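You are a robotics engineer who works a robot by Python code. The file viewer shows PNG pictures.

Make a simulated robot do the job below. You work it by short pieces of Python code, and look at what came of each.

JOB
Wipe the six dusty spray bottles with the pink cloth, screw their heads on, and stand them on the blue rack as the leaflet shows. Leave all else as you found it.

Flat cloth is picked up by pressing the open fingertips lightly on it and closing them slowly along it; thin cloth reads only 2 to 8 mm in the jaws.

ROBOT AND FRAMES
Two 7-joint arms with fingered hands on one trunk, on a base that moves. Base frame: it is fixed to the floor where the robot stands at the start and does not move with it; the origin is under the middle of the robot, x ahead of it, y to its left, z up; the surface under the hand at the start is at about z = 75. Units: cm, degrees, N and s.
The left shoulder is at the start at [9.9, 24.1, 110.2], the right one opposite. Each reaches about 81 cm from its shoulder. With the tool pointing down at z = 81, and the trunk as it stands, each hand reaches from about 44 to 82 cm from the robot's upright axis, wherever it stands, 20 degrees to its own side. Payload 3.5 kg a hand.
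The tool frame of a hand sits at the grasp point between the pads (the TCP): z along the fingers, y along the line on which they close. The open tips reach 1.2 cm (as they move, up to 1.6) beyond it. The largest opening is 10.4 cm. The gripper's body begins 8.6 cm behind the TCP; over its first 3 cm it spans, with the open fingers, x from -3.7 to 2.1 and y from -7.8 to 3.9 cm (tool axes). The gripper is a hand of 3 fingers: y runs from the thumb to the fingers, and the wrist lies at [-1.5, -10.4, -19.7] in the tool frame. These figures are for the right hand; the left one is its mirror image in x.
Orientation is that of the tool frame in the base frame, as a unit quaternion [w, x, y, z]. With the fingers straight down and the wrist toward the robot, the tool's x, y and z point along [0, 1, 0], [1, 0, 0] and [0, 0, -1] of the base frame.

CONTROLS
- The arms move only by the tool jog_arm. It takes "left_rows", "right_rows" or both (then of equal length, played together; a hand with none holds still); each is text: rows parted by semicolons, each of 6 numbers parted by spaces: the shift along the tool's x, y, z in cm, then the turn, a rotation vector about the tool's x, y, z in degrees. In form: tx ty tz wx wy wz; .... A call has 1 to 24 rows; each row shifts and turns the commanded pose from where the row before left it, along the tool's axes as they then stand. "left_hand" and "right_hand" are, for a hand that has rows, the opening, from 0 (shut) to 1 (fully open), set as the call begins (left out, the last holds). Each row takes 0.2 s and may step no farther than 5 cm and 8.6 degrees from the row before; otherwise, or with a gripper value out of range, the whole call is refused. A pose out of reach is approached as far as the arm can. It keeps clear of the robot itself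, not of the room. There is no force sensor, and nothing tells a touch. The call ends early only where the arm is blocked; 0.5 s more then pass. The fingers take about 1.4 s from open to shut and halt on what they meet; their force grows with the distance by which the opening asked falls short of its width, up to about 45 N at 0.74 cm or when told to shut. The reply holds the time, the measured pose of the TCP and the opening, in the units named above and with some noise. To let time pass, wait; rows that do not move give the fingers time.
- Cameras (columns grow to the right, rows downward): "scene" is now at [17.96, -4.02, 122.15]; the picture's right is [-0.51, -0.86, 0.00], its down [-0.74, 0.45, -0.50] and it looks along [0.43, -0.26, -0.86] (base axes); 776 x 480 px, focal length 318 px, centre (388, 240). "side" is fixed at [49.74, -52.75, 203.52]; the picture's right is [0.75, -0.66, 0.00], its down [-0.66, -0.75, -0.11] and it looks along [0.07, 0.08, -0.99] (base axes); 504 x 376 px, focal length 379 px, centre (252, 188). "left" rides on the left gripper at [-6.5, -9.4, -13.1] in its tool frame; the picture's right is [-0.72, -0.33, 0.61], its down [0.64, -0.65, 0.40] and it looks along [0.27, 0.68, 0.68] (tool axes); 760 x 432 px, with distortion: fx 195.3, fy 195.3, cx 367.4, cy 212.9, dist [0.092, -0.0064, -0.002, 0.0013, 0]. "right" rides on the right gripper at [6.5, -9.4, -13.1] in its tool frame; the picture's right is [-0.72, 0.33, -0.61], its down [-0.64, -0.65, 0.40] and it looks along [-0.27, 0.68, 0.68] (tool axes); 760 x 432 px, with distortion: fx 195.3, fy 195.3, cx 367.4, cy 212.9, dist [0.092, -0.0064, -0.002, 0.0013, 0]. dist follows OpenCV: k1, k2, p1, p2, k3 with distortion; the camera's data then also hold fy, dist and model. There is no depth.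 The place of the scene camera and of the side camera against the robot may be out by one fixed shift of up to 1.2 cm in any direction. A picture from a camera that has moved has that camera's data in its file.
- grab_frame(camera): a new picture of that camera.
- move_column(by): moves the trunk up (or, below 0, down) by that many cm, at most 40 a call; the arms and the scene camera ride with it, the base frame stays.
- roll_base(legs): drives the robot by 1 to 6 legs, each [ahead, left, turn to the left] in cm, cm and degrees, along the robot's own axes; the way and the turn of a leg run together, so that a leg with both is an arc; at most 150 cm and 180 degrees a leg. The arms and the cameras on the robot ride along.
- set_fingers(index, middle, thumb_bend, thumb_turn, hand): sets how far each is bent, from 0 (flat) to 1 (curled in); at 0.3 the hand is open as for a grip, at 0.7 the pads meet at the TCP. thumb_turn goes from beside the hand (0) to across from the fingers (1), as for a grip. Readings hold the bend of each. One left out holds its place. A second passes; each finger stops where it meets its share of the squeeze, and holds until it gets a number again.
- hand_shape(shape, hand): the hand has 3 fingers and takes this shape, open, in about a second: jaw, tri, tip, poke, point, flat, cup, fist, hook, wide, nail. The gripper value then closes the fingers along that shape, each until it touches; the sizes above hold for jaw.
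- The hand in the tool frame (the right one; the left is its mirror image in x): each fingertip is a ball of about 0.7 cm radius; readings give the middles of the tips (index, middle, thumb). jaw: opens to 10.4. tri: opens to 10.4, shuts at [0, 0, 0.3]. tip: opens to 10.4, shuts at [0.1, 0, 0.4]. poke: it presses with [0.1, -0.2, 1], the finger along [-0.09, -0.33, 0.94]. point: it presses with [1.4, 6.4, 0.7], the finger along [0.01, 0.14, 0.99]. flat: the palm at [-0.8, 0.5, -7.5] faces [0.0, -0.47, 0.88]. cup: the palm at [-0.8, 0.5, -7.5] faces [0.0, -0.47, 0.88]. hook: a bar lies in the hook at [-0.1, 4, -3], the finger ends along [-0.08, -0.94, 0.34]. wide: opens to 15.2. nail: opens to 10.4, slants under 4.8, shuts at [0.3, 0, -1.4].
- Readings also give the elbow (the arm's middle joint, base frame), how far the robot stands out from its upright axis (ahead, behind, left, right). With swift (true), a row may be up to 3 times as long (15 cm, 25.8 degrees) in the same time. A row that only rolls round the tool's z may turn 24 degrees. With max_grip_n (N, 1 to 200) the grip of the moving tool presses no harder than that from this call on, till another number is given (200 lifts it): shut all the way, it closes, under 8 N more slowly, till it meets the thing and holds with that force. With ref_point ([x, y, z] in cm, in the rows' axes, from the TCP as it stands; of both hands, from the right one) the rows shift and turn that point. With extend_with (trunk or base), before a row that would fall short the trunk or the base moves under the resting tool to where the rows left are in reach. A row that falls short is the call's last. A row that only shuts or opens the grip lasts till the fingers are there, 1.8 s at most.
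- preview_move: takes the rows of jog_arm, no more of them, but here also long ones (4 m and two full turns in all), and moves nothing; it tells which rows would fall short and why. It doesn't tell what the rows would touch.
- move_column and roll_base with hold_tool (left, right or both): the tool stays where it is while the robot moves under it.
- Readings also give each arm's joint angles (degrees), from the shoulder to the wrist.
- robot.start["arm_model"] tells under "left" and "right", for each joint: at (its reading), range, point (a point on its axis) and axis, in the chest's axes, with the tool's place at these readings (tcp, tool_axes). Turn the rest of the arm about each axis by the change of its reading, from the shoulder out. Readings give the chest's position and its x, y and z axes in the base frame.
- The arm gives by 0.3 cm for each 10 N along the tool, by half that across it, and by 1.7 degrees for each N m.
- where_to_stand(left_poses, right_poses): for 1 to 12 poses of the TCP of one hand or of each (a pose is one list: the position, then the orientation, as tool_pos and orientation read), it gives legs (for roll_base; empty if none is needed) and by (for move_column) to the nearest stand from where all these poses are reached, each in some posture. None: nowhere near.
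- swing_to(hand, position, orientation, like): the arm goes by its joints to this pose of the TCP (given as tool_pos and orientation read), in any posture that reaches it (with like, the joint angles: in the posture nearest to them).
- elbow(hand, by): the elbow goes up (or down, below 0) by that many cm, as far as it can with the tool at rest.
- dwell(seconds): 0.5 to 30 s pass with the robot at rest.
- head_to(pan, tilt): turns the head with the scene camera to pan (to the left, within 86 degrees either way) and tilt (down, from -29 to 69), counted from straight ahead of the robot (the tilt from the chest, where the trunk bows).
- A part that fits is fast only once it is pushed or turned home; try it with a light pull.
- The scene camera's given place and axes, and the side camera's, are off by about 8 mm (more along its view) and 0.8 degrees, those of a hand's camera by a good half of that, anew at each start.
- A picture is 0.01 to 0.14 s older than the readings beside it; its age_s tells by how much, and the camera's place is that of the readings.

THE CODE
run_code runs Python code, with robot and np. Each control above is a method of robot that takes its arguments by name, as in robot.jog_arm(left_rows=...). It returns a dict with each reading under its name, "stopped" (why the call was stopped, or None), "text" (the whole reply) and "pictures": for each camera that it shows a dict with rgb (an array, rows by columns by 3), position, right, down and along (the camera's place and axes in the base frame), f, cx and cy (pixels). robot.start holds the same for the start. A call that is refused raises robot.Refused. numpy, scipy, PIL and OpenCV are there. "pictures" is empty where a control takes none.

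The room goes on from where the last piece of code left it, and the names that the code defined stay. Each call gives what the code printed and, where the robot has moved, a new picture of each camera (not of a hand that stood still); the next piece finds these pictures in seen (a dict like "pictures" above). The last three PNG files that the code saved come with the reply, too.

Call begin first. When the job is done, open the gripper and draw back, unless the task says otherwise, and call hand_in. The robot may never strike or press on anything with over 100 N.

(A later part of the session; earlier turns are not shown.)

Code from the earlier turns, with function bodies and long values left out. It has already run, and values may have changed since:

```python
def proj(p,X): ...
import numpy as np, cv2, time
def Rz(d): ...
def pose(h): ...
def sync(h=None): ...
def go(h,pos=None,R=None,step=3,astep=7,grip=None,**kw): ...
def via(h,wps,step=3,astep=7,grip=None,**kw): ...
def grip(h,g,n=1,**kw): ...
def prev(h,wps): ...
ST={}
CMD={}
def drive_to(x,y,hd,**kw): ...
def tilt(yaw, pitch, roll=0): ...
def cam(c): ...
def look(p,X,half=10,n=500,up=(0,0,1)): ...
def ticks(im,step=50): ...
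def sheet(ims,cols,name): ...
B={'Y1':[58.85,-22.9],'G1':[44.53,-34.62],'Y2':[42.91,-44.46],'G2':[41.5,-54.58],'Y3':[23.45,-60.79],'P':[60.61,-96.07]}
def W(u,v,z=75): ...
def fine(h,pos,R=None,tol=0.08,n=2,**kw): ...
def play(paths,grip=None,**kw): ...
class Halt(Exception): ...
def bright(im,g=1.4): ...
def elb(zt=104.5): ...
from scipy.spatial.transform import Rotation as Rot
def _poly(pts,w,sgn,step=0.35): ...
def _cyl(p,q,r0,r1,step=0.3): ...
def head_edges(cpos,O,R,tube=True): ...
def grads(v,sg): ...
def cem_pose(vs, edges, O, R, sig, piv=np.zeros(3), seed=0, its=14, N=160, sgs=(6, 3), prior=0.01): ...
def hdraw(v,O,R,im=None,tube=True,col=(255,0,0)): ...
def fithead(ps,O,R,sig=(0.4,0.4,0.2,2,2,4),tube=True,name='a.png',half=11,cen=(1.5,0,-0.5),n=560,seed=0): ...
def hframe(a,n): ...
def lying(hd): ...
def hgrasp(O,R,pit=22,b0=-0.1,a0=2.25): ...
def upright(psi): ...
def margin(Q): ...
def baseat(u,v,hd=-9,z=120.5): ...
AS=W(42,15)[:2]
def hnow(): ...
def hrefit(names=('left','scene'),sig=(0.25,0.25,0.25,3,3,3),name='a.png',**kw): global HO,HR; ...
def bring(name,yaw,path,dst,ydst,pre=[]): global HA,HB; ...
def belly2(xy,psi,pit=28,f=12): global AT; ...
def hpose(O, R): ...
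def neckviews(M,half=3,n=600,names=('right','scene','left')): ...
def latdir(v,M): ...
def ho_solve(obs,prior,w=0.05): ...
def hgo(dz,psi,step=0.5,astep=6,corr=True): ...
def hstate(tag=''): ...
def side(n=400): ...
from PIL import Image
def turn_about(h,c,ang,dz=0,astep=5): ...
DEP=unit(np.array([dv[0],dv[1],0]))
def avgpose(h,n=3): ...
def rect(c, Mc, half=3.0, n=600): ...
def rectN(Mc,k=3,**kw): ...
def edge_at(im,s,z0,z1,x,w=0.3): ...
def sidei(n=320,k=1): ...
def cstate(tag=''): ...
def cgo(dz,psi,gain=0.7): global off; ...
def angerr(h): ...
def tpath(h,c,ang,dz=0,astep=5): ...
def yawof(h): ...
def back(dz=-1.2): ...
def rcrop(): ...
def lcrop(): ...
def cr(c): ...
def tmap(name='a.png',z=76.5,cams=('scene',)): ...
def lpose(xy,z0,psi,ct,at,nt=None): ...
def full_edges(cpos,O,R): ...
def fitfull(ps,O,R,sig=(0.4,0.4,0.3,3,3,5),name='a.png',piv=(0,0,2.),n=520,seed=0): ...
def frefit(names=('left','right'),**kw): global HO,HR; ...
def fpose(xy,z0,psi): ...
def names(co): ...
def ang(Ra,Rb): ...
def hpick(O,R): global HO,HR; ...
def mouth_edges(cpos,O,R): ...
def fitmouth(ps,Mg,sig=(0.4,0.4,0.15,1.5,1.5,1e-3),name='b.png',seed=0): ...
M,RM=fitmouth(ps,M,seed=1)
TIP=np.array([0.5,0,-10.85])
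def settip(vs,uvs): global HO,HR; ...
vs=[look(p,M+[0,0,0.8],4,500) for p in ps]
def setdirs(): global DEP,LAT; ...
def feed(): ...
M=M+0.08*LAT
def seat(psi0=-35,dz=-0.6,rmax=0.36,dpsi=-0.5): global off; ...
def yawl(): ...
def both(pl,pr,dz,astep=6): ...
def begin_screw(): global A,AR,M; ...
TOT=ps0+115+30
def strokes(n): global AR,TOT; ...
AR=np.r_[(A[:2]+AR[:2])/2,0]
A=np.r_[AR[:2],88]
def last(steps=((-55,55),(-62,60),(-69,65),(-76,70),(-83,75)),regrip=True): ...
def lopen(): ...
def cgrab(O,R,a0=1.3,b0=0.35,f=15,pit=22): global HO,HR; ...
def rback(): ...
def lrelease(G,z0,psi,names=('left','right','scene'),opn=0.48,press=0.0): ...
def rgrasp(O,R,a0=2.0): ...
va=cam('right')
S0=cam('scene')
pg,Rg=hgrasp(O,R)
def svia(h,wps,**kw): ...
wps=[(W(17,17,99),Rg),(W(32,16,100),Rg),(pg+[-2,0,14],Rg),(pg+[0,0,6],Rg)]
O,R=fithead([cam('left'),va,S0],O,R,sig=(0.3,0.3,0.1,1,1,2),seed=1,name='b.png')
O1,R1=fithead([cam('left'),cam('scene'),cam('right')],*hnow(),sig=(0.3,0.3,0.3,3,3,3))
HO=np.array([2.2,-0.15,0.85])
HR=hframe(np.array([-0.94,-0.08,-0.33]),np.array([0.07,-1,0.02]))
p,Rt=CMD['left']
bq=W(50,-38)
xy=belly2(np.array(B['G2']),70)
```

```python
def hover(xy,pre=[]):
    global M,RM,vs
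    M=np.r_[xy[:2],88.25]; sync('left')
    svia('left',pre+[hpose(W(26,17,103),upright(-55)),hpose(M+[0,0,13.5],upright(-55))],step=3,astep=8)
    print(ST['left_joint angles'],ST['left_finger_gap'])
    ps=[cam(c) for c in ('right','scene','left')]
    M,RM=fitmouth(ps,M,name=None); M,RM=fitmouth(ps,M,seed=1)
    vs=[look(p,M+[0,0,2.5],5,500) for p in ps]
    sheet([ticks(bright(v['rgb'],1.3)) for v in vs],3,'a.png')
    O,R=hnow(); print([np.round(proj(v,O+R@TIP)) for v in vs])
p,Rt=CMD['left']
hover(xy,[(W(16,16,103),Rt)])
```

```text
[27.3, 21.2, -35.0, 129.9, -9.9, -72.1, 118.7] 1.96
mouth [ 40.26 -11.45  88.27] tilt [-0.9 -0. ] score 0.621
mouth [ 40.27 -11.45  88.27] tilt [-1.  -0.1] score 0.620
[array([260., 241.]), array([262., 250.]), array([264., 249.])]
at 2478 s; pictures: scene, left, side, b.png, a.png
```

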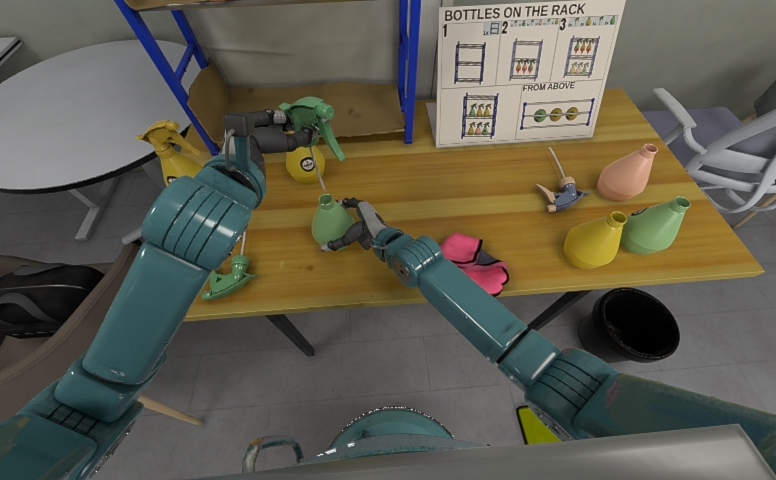

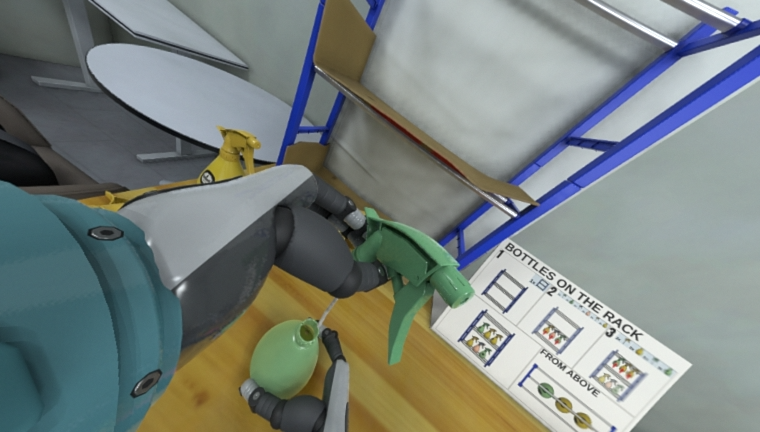

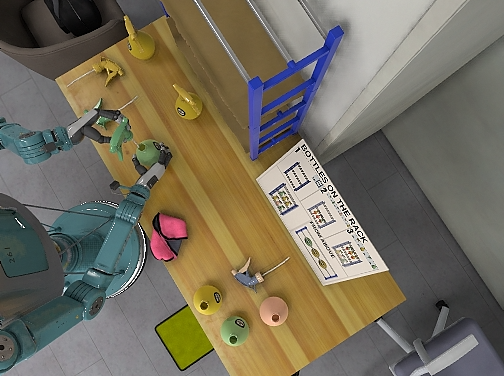

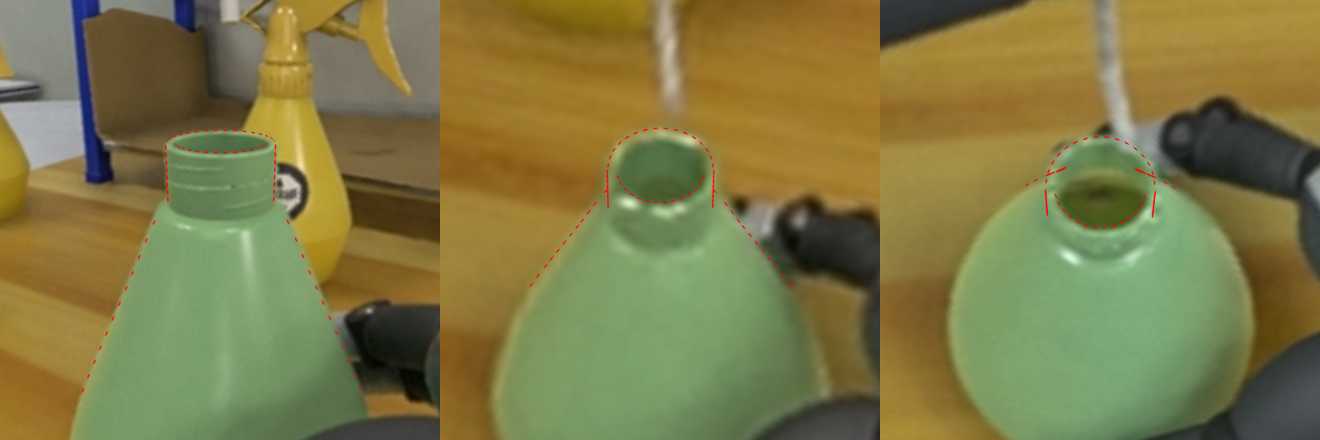

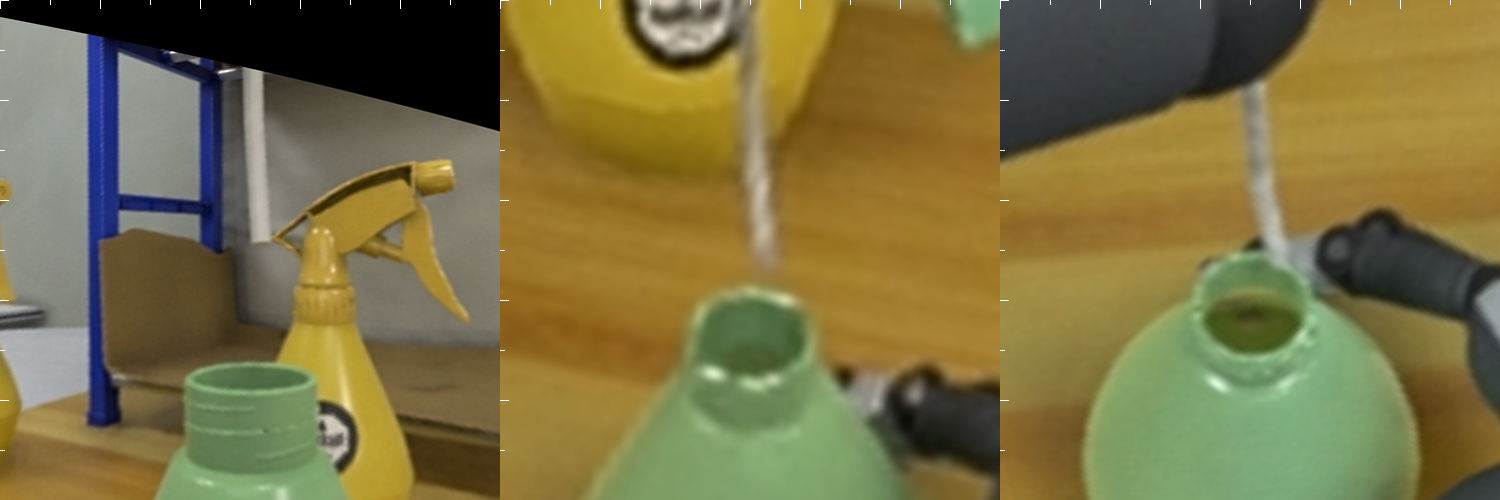

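```python
def tipin(uvs):
    settip(vs,uvs); Ru=upright(-55)
    sync('left'); fine('left',*hpose(M+[0,0,0.8]-Ru@TIP,Ru),step=1,tol=0.1,n=1)
    v2=[look(cam(c),M+[0,0,0.8],4,400) for c in ('right','scene','left')]
    sheet([ticks(bright(v['rgb'],1.3)) for v in v2],3,'b.png')
tipin([(261,241),(267,266),(281,262)])
NV=feed()
```

```text
tip [ 39.72 -11.88  90.96] model [ 40.13 -11.71  90.96] tilt fix 1.8928484321495487 [array([-0. , -0.3]), array([ 2.8, -0.9]), array([-2.4,  1.8])]
[ 2.21 -0.23  0.84] [-0.94 -0.05 -0.32]
-105 dep -0.01 lat 0.02 z 0.61 yaw 255 tilt [0.3 0.1] errL [ 0.   -0.02  0.01] errR [-0.06  0.14  0.05] gap 1.91
-35 dep -0.01 lat 0.07 z 0.69 yaw -35 tilt [-0.1 -0.2] errL [-0.11  0.06  0.01] errR [-0.06  0.12  0.07] gap 1.94
at 2488 s; pictures: scene, left, side, b.png, a.png
```

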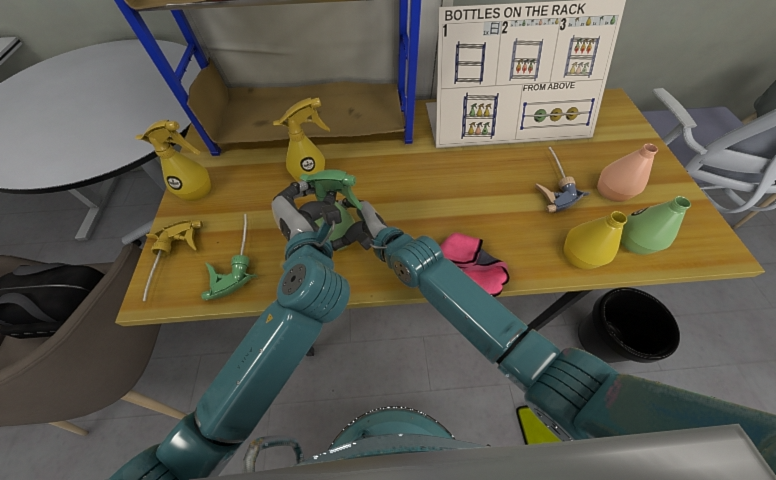

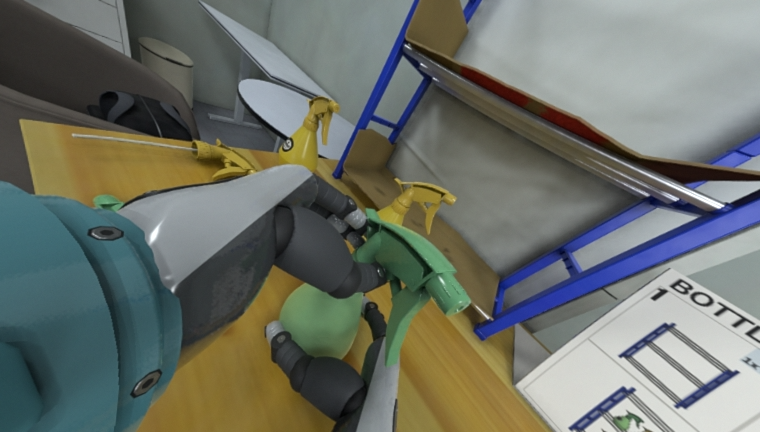

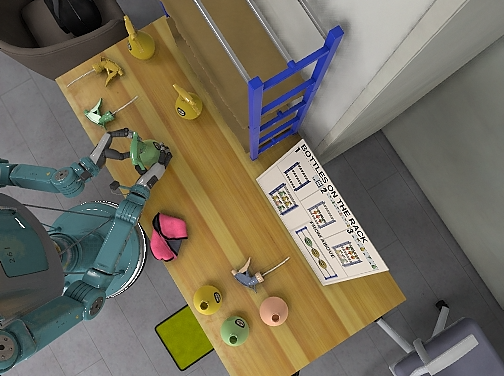

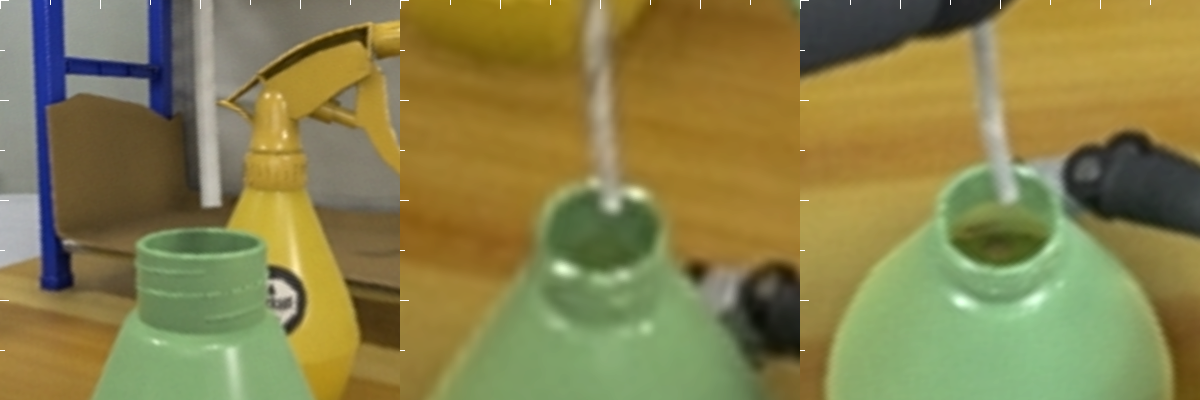

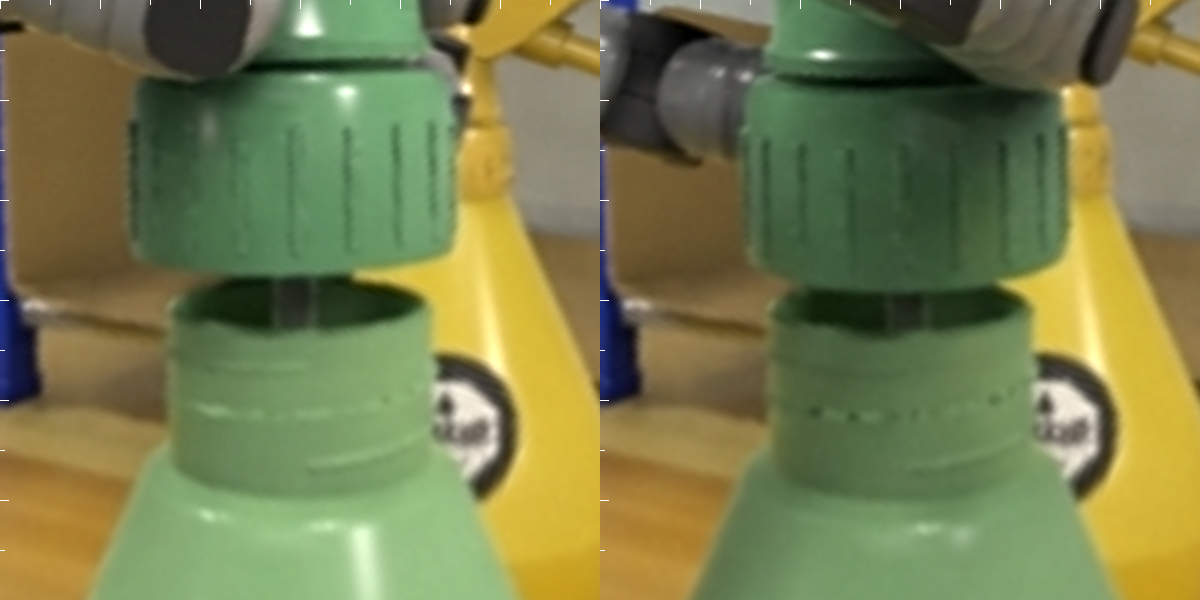

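```python
p,Rt=pose('left'); HO=HO+Rt.T@np.array([0,0,-0.2]); M=M+0.15*DEP
done,ps_=seat()
print(done,ps_)
Image.open('a.png').save('b.png')
def first():
    global TOT,A,AR
    ps0=begin_screw(); ims=[sidei()]
    if hnow()[0][2]-M[2]>-0.8: Image.fromarray(np.hstack(ims)).save('a.png'); raise Halt('not down')
    both(-115,100,-1.3); cstate(); ims.append(sidei()); TOT=ps0+115+30
    both(-115,100,-0.5); cstate(); ims.append(sidei())
    both(-115,100,-1.25); cstate(); ims.append(sidei())
    Image.fromarray(np.hstack(ims)).save('a.png'); print(TOT)
    AR=np.r_[(A[:2]+AR[:2])/2,0]; A=np.r_[AR[:2],88]
if done: first()
```

```text
0.10 -35 dep -0.08 lat 0.04 z 0.12 yaw -35 tilt [0.  0.2] errL [-0.   -0.1   0.02] errR [-0.05  0.13  0.07] gap 2.14
-0.25 -35 dep -0.01 lat -0.11 z -0.07 yaw -35 tilt [-0.   0.3] errL [-0.03  0.03  0.18] errR [-0.06  0.13  0.07] gap 2.12
-0.60 -35 dep 0.14 lat -0.13 z -0.42 yaw -35 tilt [-0.2  0.4] errL [0.07 0.17 0.18] errR [-0.09  0.11  0.08] gap 2.07
r 0.15 dep 0.10 lat 0.03 z -0.61 yaw -39 tilt [-0.2  0.2] errL [-0.05  0.04 -0.01] errR [-0.02  0.12  0.08] gap 2.0
True -39.0
-0.90 -38 dep 0.12 lat -0.04 z -1.08 yaw -39 tilt [-0.2  0.2] errL [ 0.08  0.07 -0.18] errR [-0.02  0.14  0.08] gap 2.0
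-1.30 -38 dep 0.05 lat -0.02 z -1.16 yaw -39 tilt [-0.3  0.3] errL [0.04 0.06 0.14] errR [-0.05  0.12  0.06] gap 2.14
A [ 40.48 -11.38  88.27] AR [ 40.44 -11.53  79.3 ]
 dep -0.05 lat -0.10 z -1.31 yaw 245 tilt [-0.2  0.3] errL [-0.06  0.1  -0.01] errR [-0.01 -0.14  0.07] gap 2.06
 dep -0.09 lat -0.01 z -0.87 yaw 245 tilt [-0.1 -0.2] errL [-0.06 -0.02 -0.37] errR [ 0.12 -0.03  0.27] gap 2.06
 dep 0.05 lat -0.07 z -1.18 yaw 245 tilt [-0.1  0.2] errL [0.05 0.1  0.07] errR [0.08 0.01 0.15] gap 2.06
106.00000000000003
at 2500 s; pictures: scene, right, left, side, b.png, a.png
```

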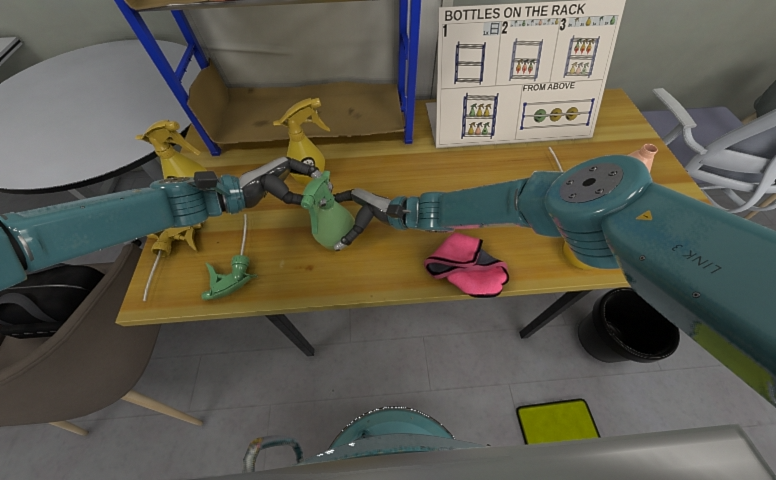

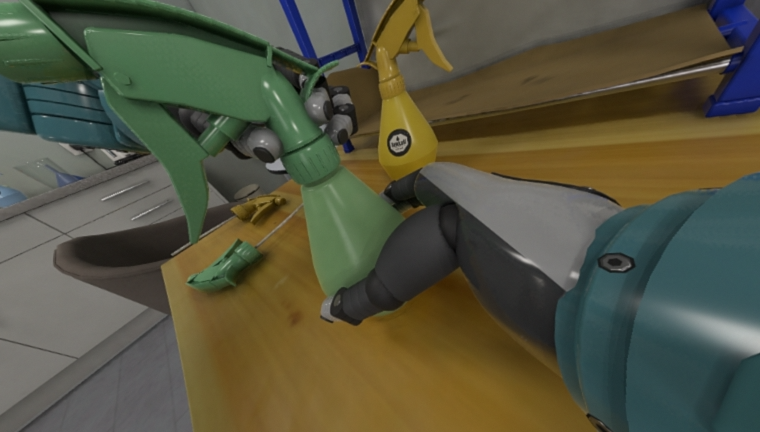

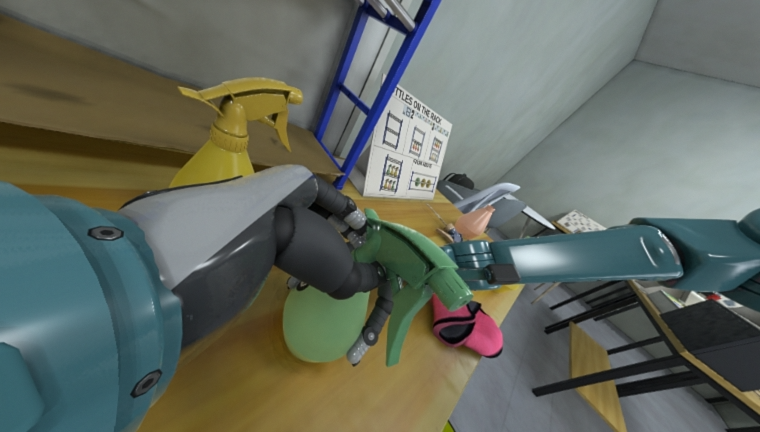

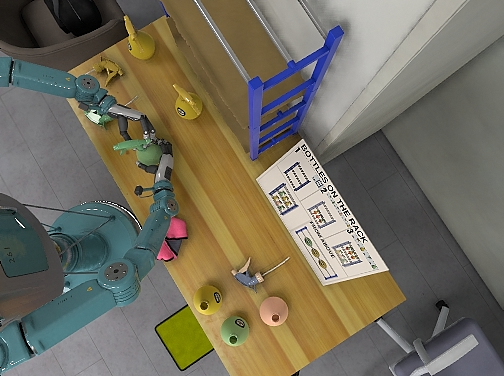

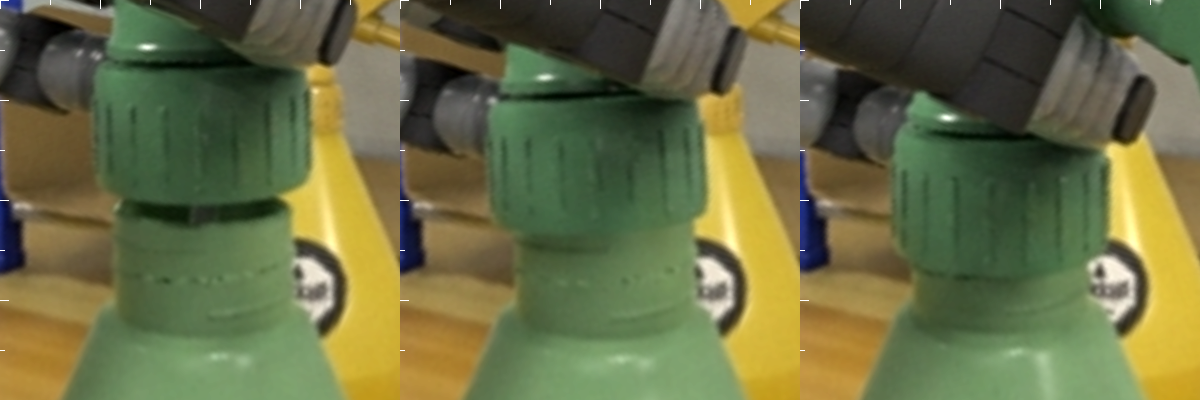

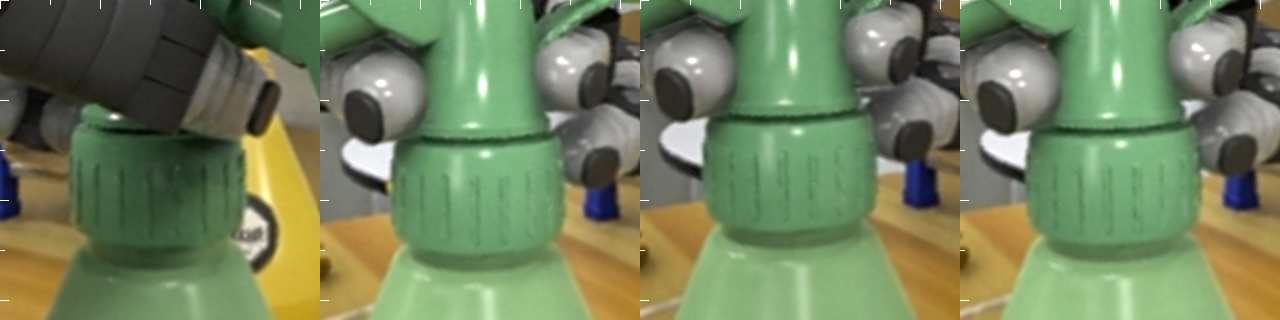

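```python
strokes(4)
```

```text
regrip 8.25
211 dep -0.04 lat 0.02 z -1.19 yaw 245 tilt [-0.   0.3] errL [0.02 0.07 0.12] errR [ 0.03 -0.11  0.16] gap 2.0
[-0.34 -0.01  0.03] [0.23 0.04 0.05] 8.27
regrip 8.3
316 dep 0.01 lat -0.02 z -1.34 yaw 245 tilt [-0.2 -0. ] errL [0.04 0.11 0.04] errR [-0.   -0.05  0.08] gap 1.81
[ 0.04 -0.19  0.18] [ 0.24 -0.1  -0.04] 8.3
regrip 9.28
421 dep 0.18 lat 0.05 z -1.41 yaw 245 tilt [-0.1  0.3] errL [0.23 0.12 0.03] errR [-0.03  0.17  0.11] gap 1.92
[-0.31 -0.11  0.2 ] [ 0.12  0.   -0.07] 8.75
regrip 8.52
526 dep 0.33 lat -0.04 z -1.57 yaw 245 tilt [ 0.2 -0.1] errL [ 0.35  0.24 -0.07] errR [-0.1  -0.02  0.19] gap 1.95
[0.11 0.16 0.13] [ 0.01 -0.03 -0.18] 8.27
at 2540 s; pictures: scene, left, side, a.png
```

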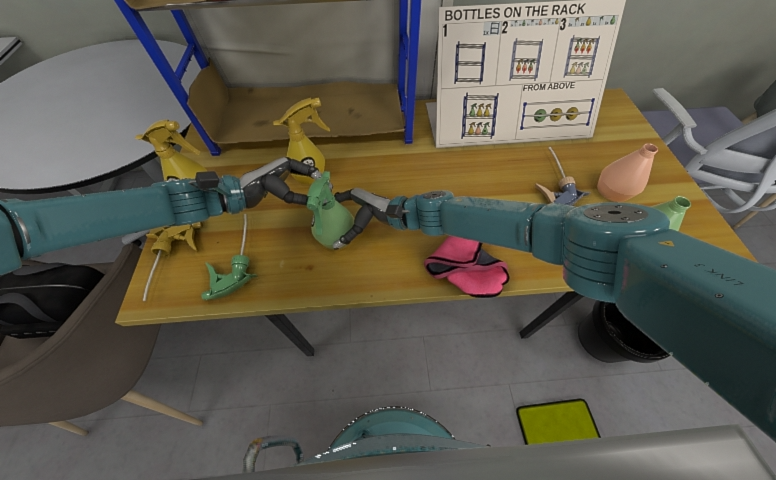

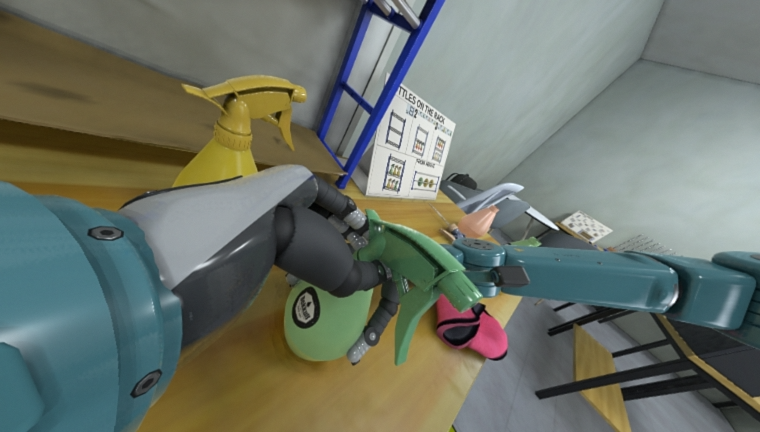

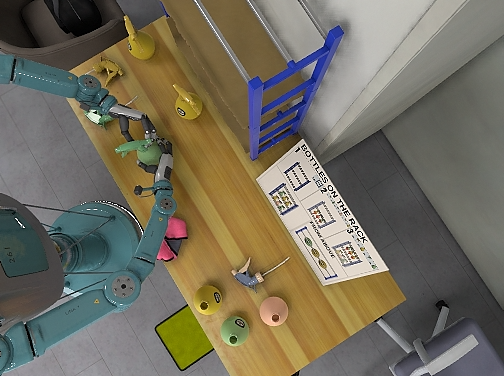

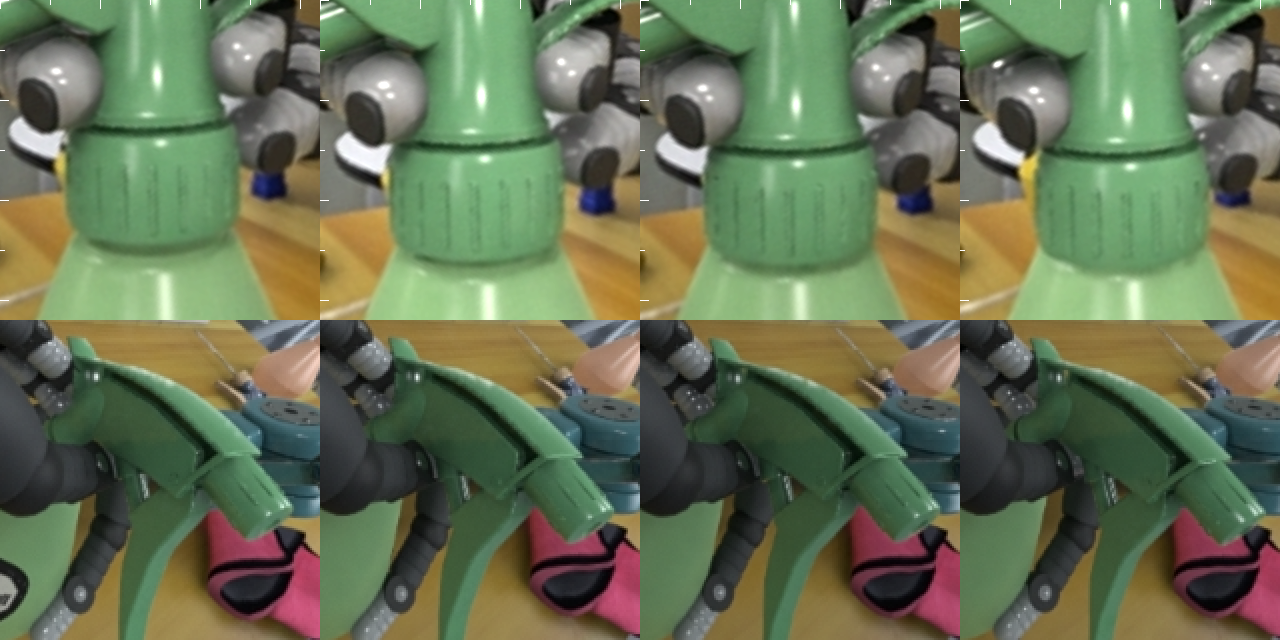

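```python
last(((-55,55),(-62,60),(-69,65),(-76,70),(-82,75),(-88,80)))
```

```text
regrip 8.7
 dep 0.08 lat 0.17 z -1.47 yaw -55 tilt [-0.2  0.2] errL [ 0.19 -0.03  0.03] errR [ 0.03  0.22 -0.05] gap 2.02
[-0.22 -0.18  0.07] [-0.14  0.07 -0.03] 8.57
 dep 0.27 lat 0.15 z -1.32 yaw -61 tilt [-0.6  0.2] errL [0.33 0.06 0.18] errR [ 0.09  0.22 -0.02] gap 1.83
[-0.21 -0.59  0.73] [-0.26 -0.1  -0.13] 8.57
 dep 0.34 lat 0.21 z -1.43 yaw -68 tilt [-0.4  0.2] errL [0.42 0.03 0.07] errR [0.09 0.32 0.06] gap 1.87
[-0.24 -0.4   0.73] [-0.25 -0.16 -0.18] 8.56
 dep 0.23 lat 0.33 z -1.48 yaw -75 tilt [-0.2  0.7] errL [ 0.38 -0.1   0.02] errR [0.1  0.29 0.02] gap 1.86
[-0.68 -0.22  1.01] [-0.02 -0.45 -0.61] 8.51
 dep 0.18 lat 0.32 z -1.49 yaw -81 tilt [-0.2  0.7] errL [ 0.32 -0.11  0.01] errR [0.06 0.24 0.07] gap 1.85
[-0.7  -0.24  0.93] [ 0.02 -0.58 -0.6 ] 8.5
 dep 0.02 lat 0.05 z -1.44 yaw -87 tilt [-0.1  0.2] errL [0.08 0.06 0.06] errR [0.05 0.24 0.06] gap 1.88
[-0.18 -0.13  0.59] [ 0.02 -0.4  -0.37] 8.51
at 2552 s; pictures: scene, right, left, side, b.png, a.png
```

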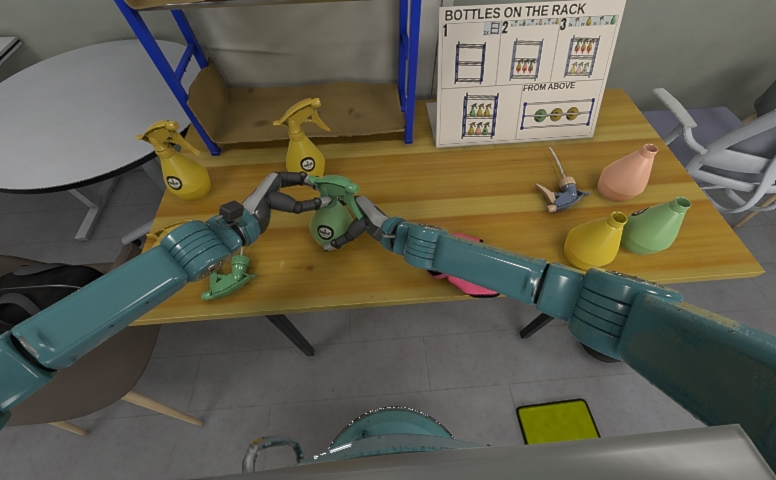

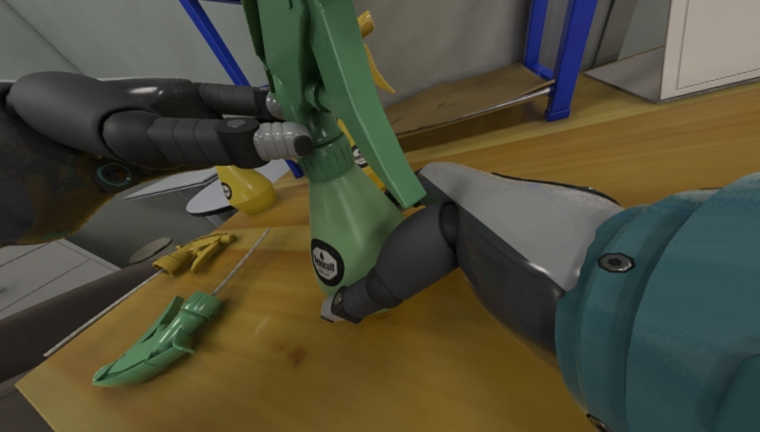

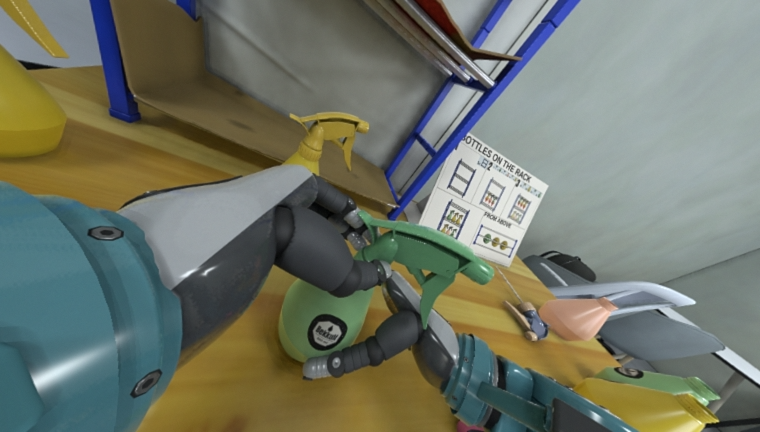

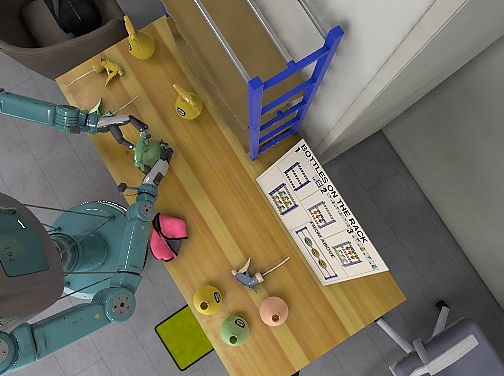

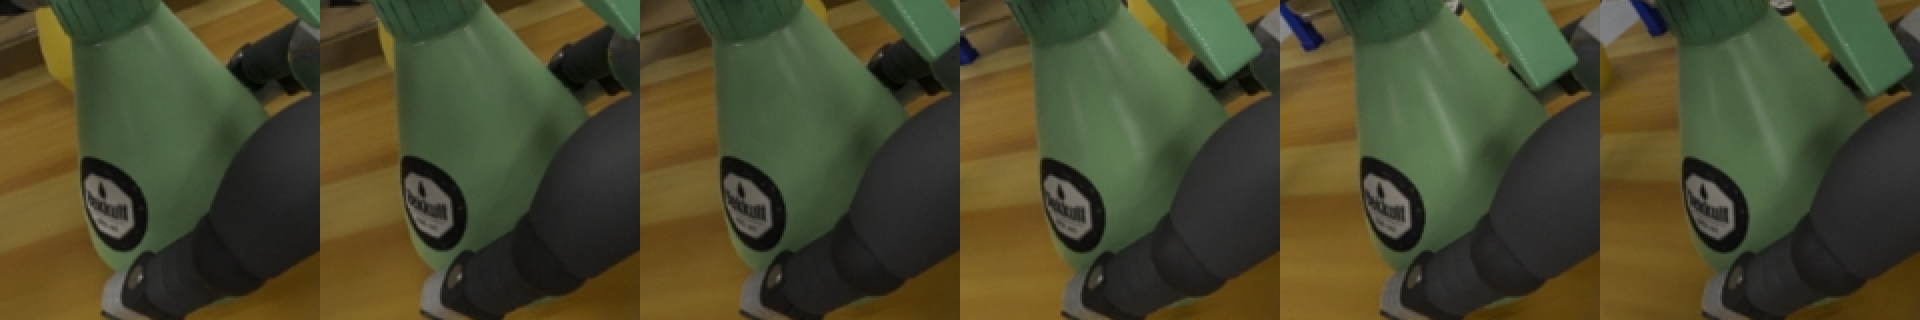

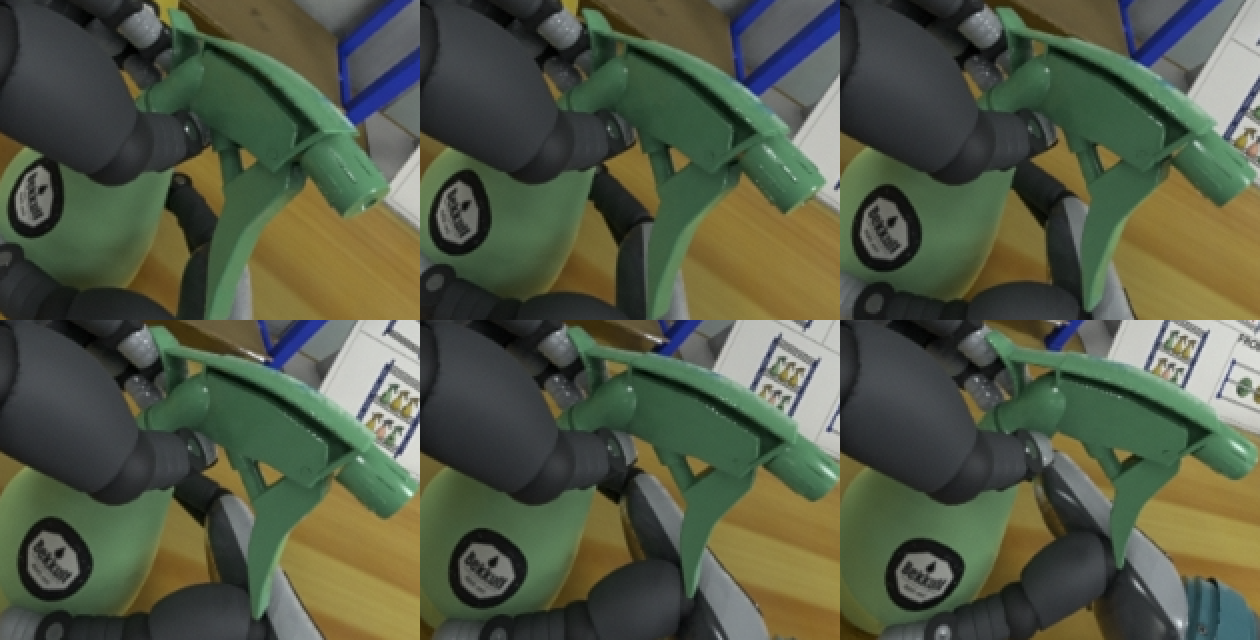

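```python
O,R=hnow(); R=R@Rz(42)
lopen()
ps=[cam(c) for c in ('left','right','scene')]
O,R=fitfull(ps,O,R,sig=(0.5,0.5,0.2,2,2,8),name=None); O,R=fitfull(ps,O,R,sig=(0.3,0.3,0.2,2,2,4),seed=1)
p,Rt=pose('left'); print([R.T@(p+Rt@np.array(t)-O) for t in ST['left_fingertips']])
```

```text
base [ 40.3  -10.98  75.24] [40.82 15.2 ] tilt [ 2.  -4.3] nozzle hd -135 score 0.514
base [ 40.28 -10.93  75.25] [40.78 15.17] tilt [ 2.1 -4.5] nozzle hd -135 score 0.533
[array([-2.25,  1.97,  1.91]), array([-2.55,  1.63,  0.27]), array([ 1.89, -2.31,  1.3 ])]
at 2555 s; pictures: scene, left, side, a.png
```

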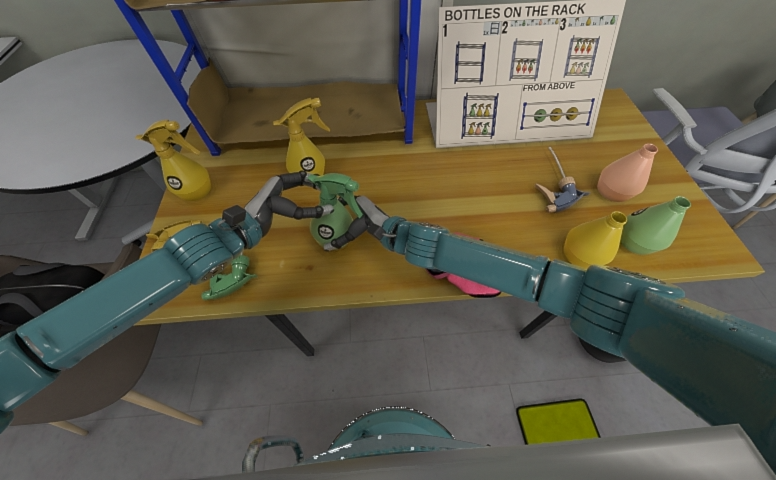

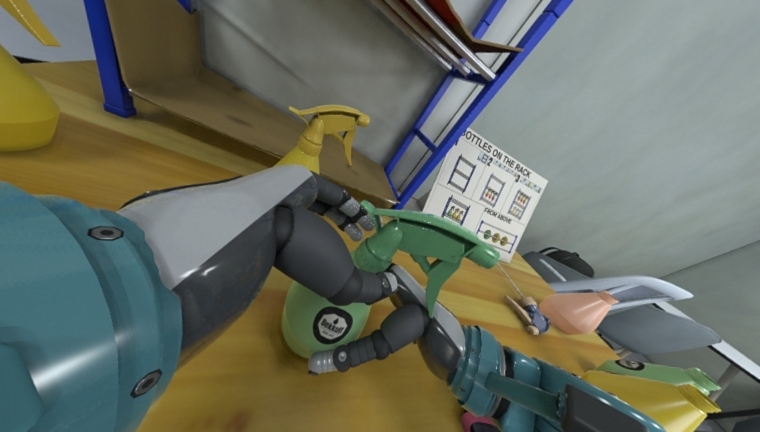

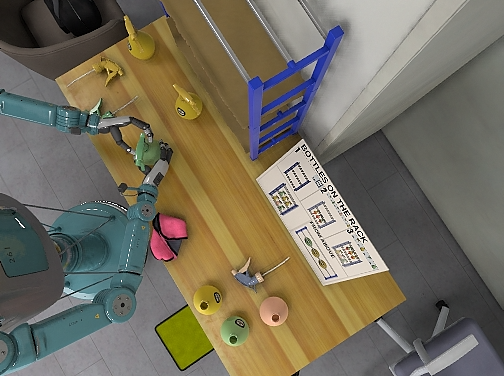

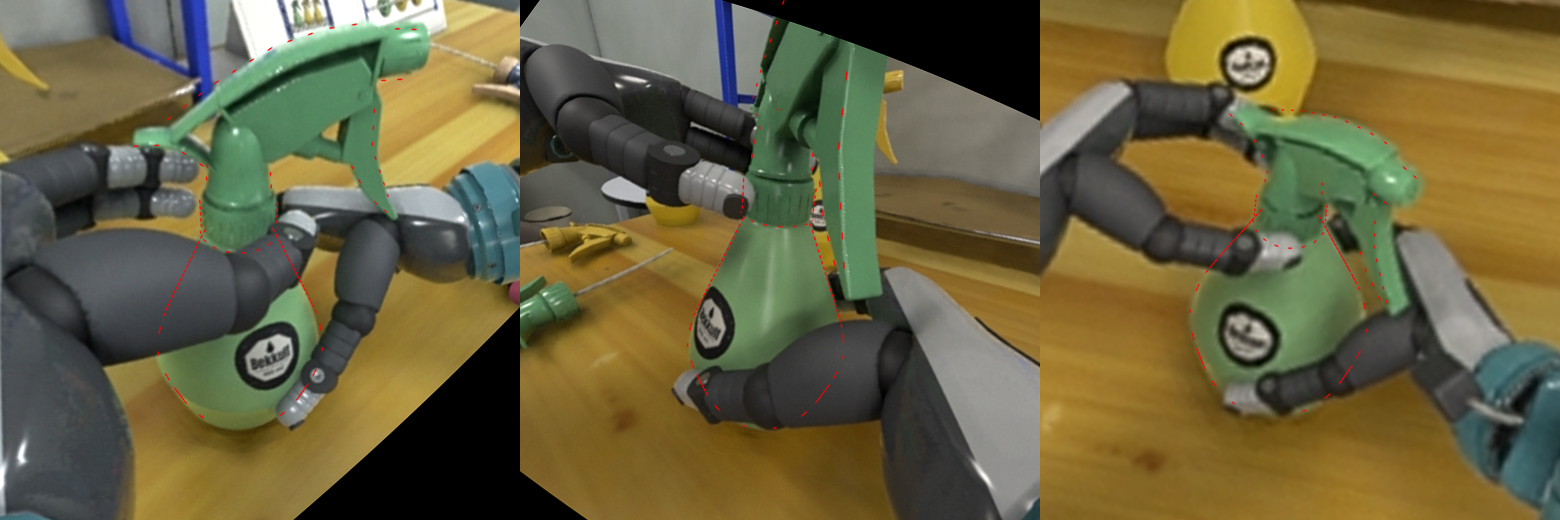

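```python
sync('left'); cgrab(O,R,f=25)
def apath(h,c,axis,deg,astep=3):
    p,Rt=CMD[h]; n=max(1,int(np.ceil(abs(deg)/astep))); out=[]
    for i in range(1,n+1):
        dR=Rot.from_rotvec(axis*np.radians(deg*i/n)).as_matrix(); out.append((c+dR@(p-c),dR@Rt))
    return out
def snug(O,R,n=2,d=10):
    ims=[];ims2=[]
    def shot():
        ims.append(cam('right')['rgb'][110:330,240:460].repeat(2,0).repeat(2,1)); ims2.append(cam('left')['rgb'][180:400,280:500].repeat(2,0).repeat(2,1))
    shot()
    for k in range(n):
        play({'left':apath('left',O,R[:,2],-d)}); print(angerr('left'),angerr('right'),ST['left_finger_gap'],ST['right_finger_gap']); shot()
    Image.fromarray(np.vstack([np.hstack(ims),np.hstack(ims2)])).save('a.png')
snug(O,R,3)
```

```text
collar grip 2.81 [[-0.68, 1.95, 0.42], [1.02, 2.14, 0.43], [-0.04, -2.21, 0.28]]
[ 0.41 -0.58  0.13] [-0.02 -0.35 -0.43] 2.4 8.71
[-0.37 -0.34  0.52] [ 0.03 -0.32 -0.5 ] 2.3 8.65
[-0.44 -0.16  0.76] [ 0.25 -0.25 -0.65] 2.27 8.64
at 2564 s; pictures: scene, left, side, a.png
```

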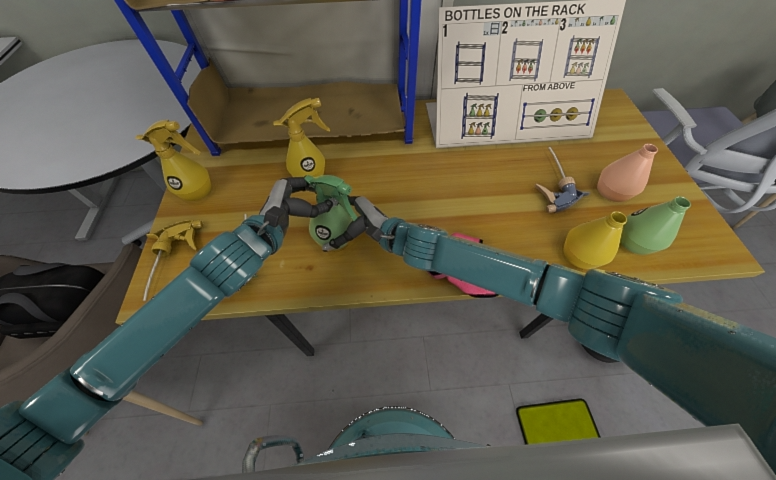

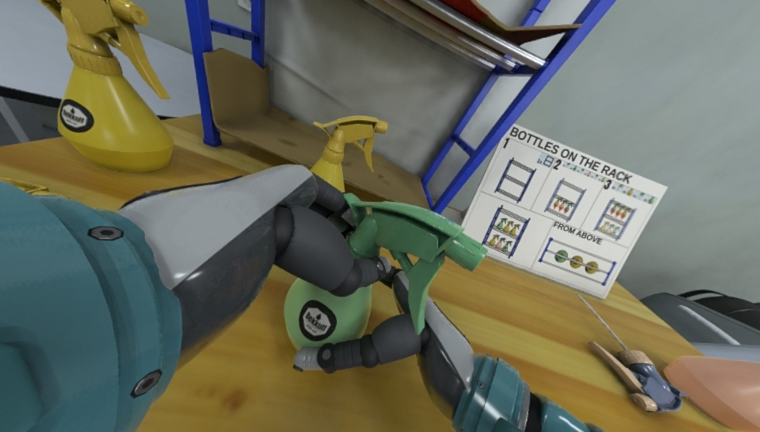

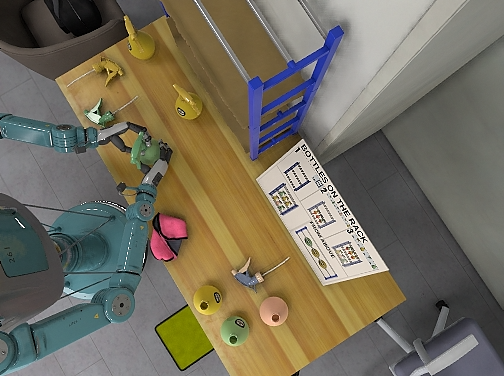

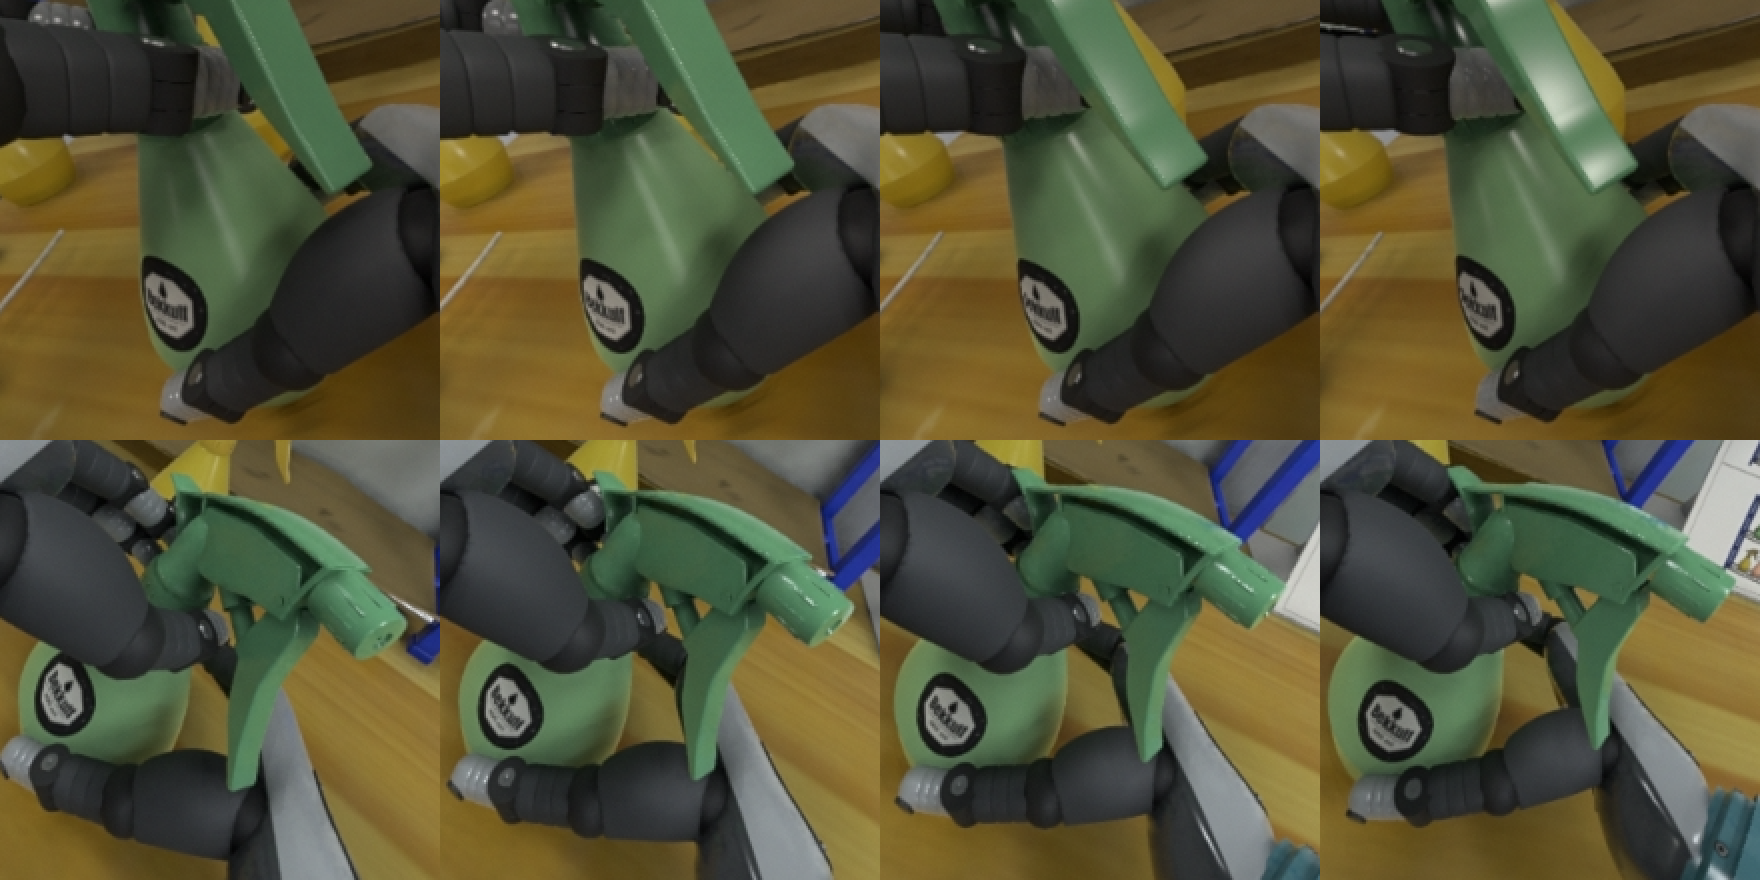

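```python
def regrab(dyaw,opened=False):
    global O,R
    O,R=hnow(); R=R@Rz(dyaw)
    if not opened: grip('left',0.46)
    ps=[cam(c) for c in ('left','right','scene')]
    O,R=fitfull(ps,O,R,sig=(0.5,0.5,0.2,2,2,8),name=None); O,R=fitfull(ps,O,R,sig=(0.3,0.3,0.2,2,2,4),seed=1,name='b.png')
    p,Rt=pose('left'); print(np.round([R.T@(p+Rt@np.array(t)-O) for t in ST['left_fingertips']],1))
    sync('left'); cgrab(O,R,b0=0.2,f=15)
    rback()
    go('left',CMD['left'][0]+[0,0,1.5],step=0.5)
    return frefit(('left','right','scene'),sig=(0.4,0.4,0.3,3,3,5))
O,R=regrab(23)
```

```text
base [ 40.08 -11.11  74.89] [40.98 15.01] tilt [ 2.3 -2.3] nozzle hd -137 score 0.478
base [ 39.67 -11.43  74.92] [41.36 14.65] tilt [ 3.4 -0.8] nozzle hd -139 score 0.482
[[-2.4  2.6  2.1]
 [-3.   2.   0.5]
 [ 3.1 -0.4  1.3]]
collar grip 2.92 [[-0.56, 2.06, 0.38], [1.07, 2.27, 0.33], [0.03, -1.99, 0.13]]
base [ 40.46 -11.45  76.64] [41.26 15.43] tilt [ 0.5 -2.4] nozzle hd -137 score 0.566
HO [ 0.9  -0.04  0.71] a [-0.92 -0.06 -0.38] n [ 0.03 -1.    0.06]
at 2577 s; pictures: scene, right, left, side, b.png, a.png
```

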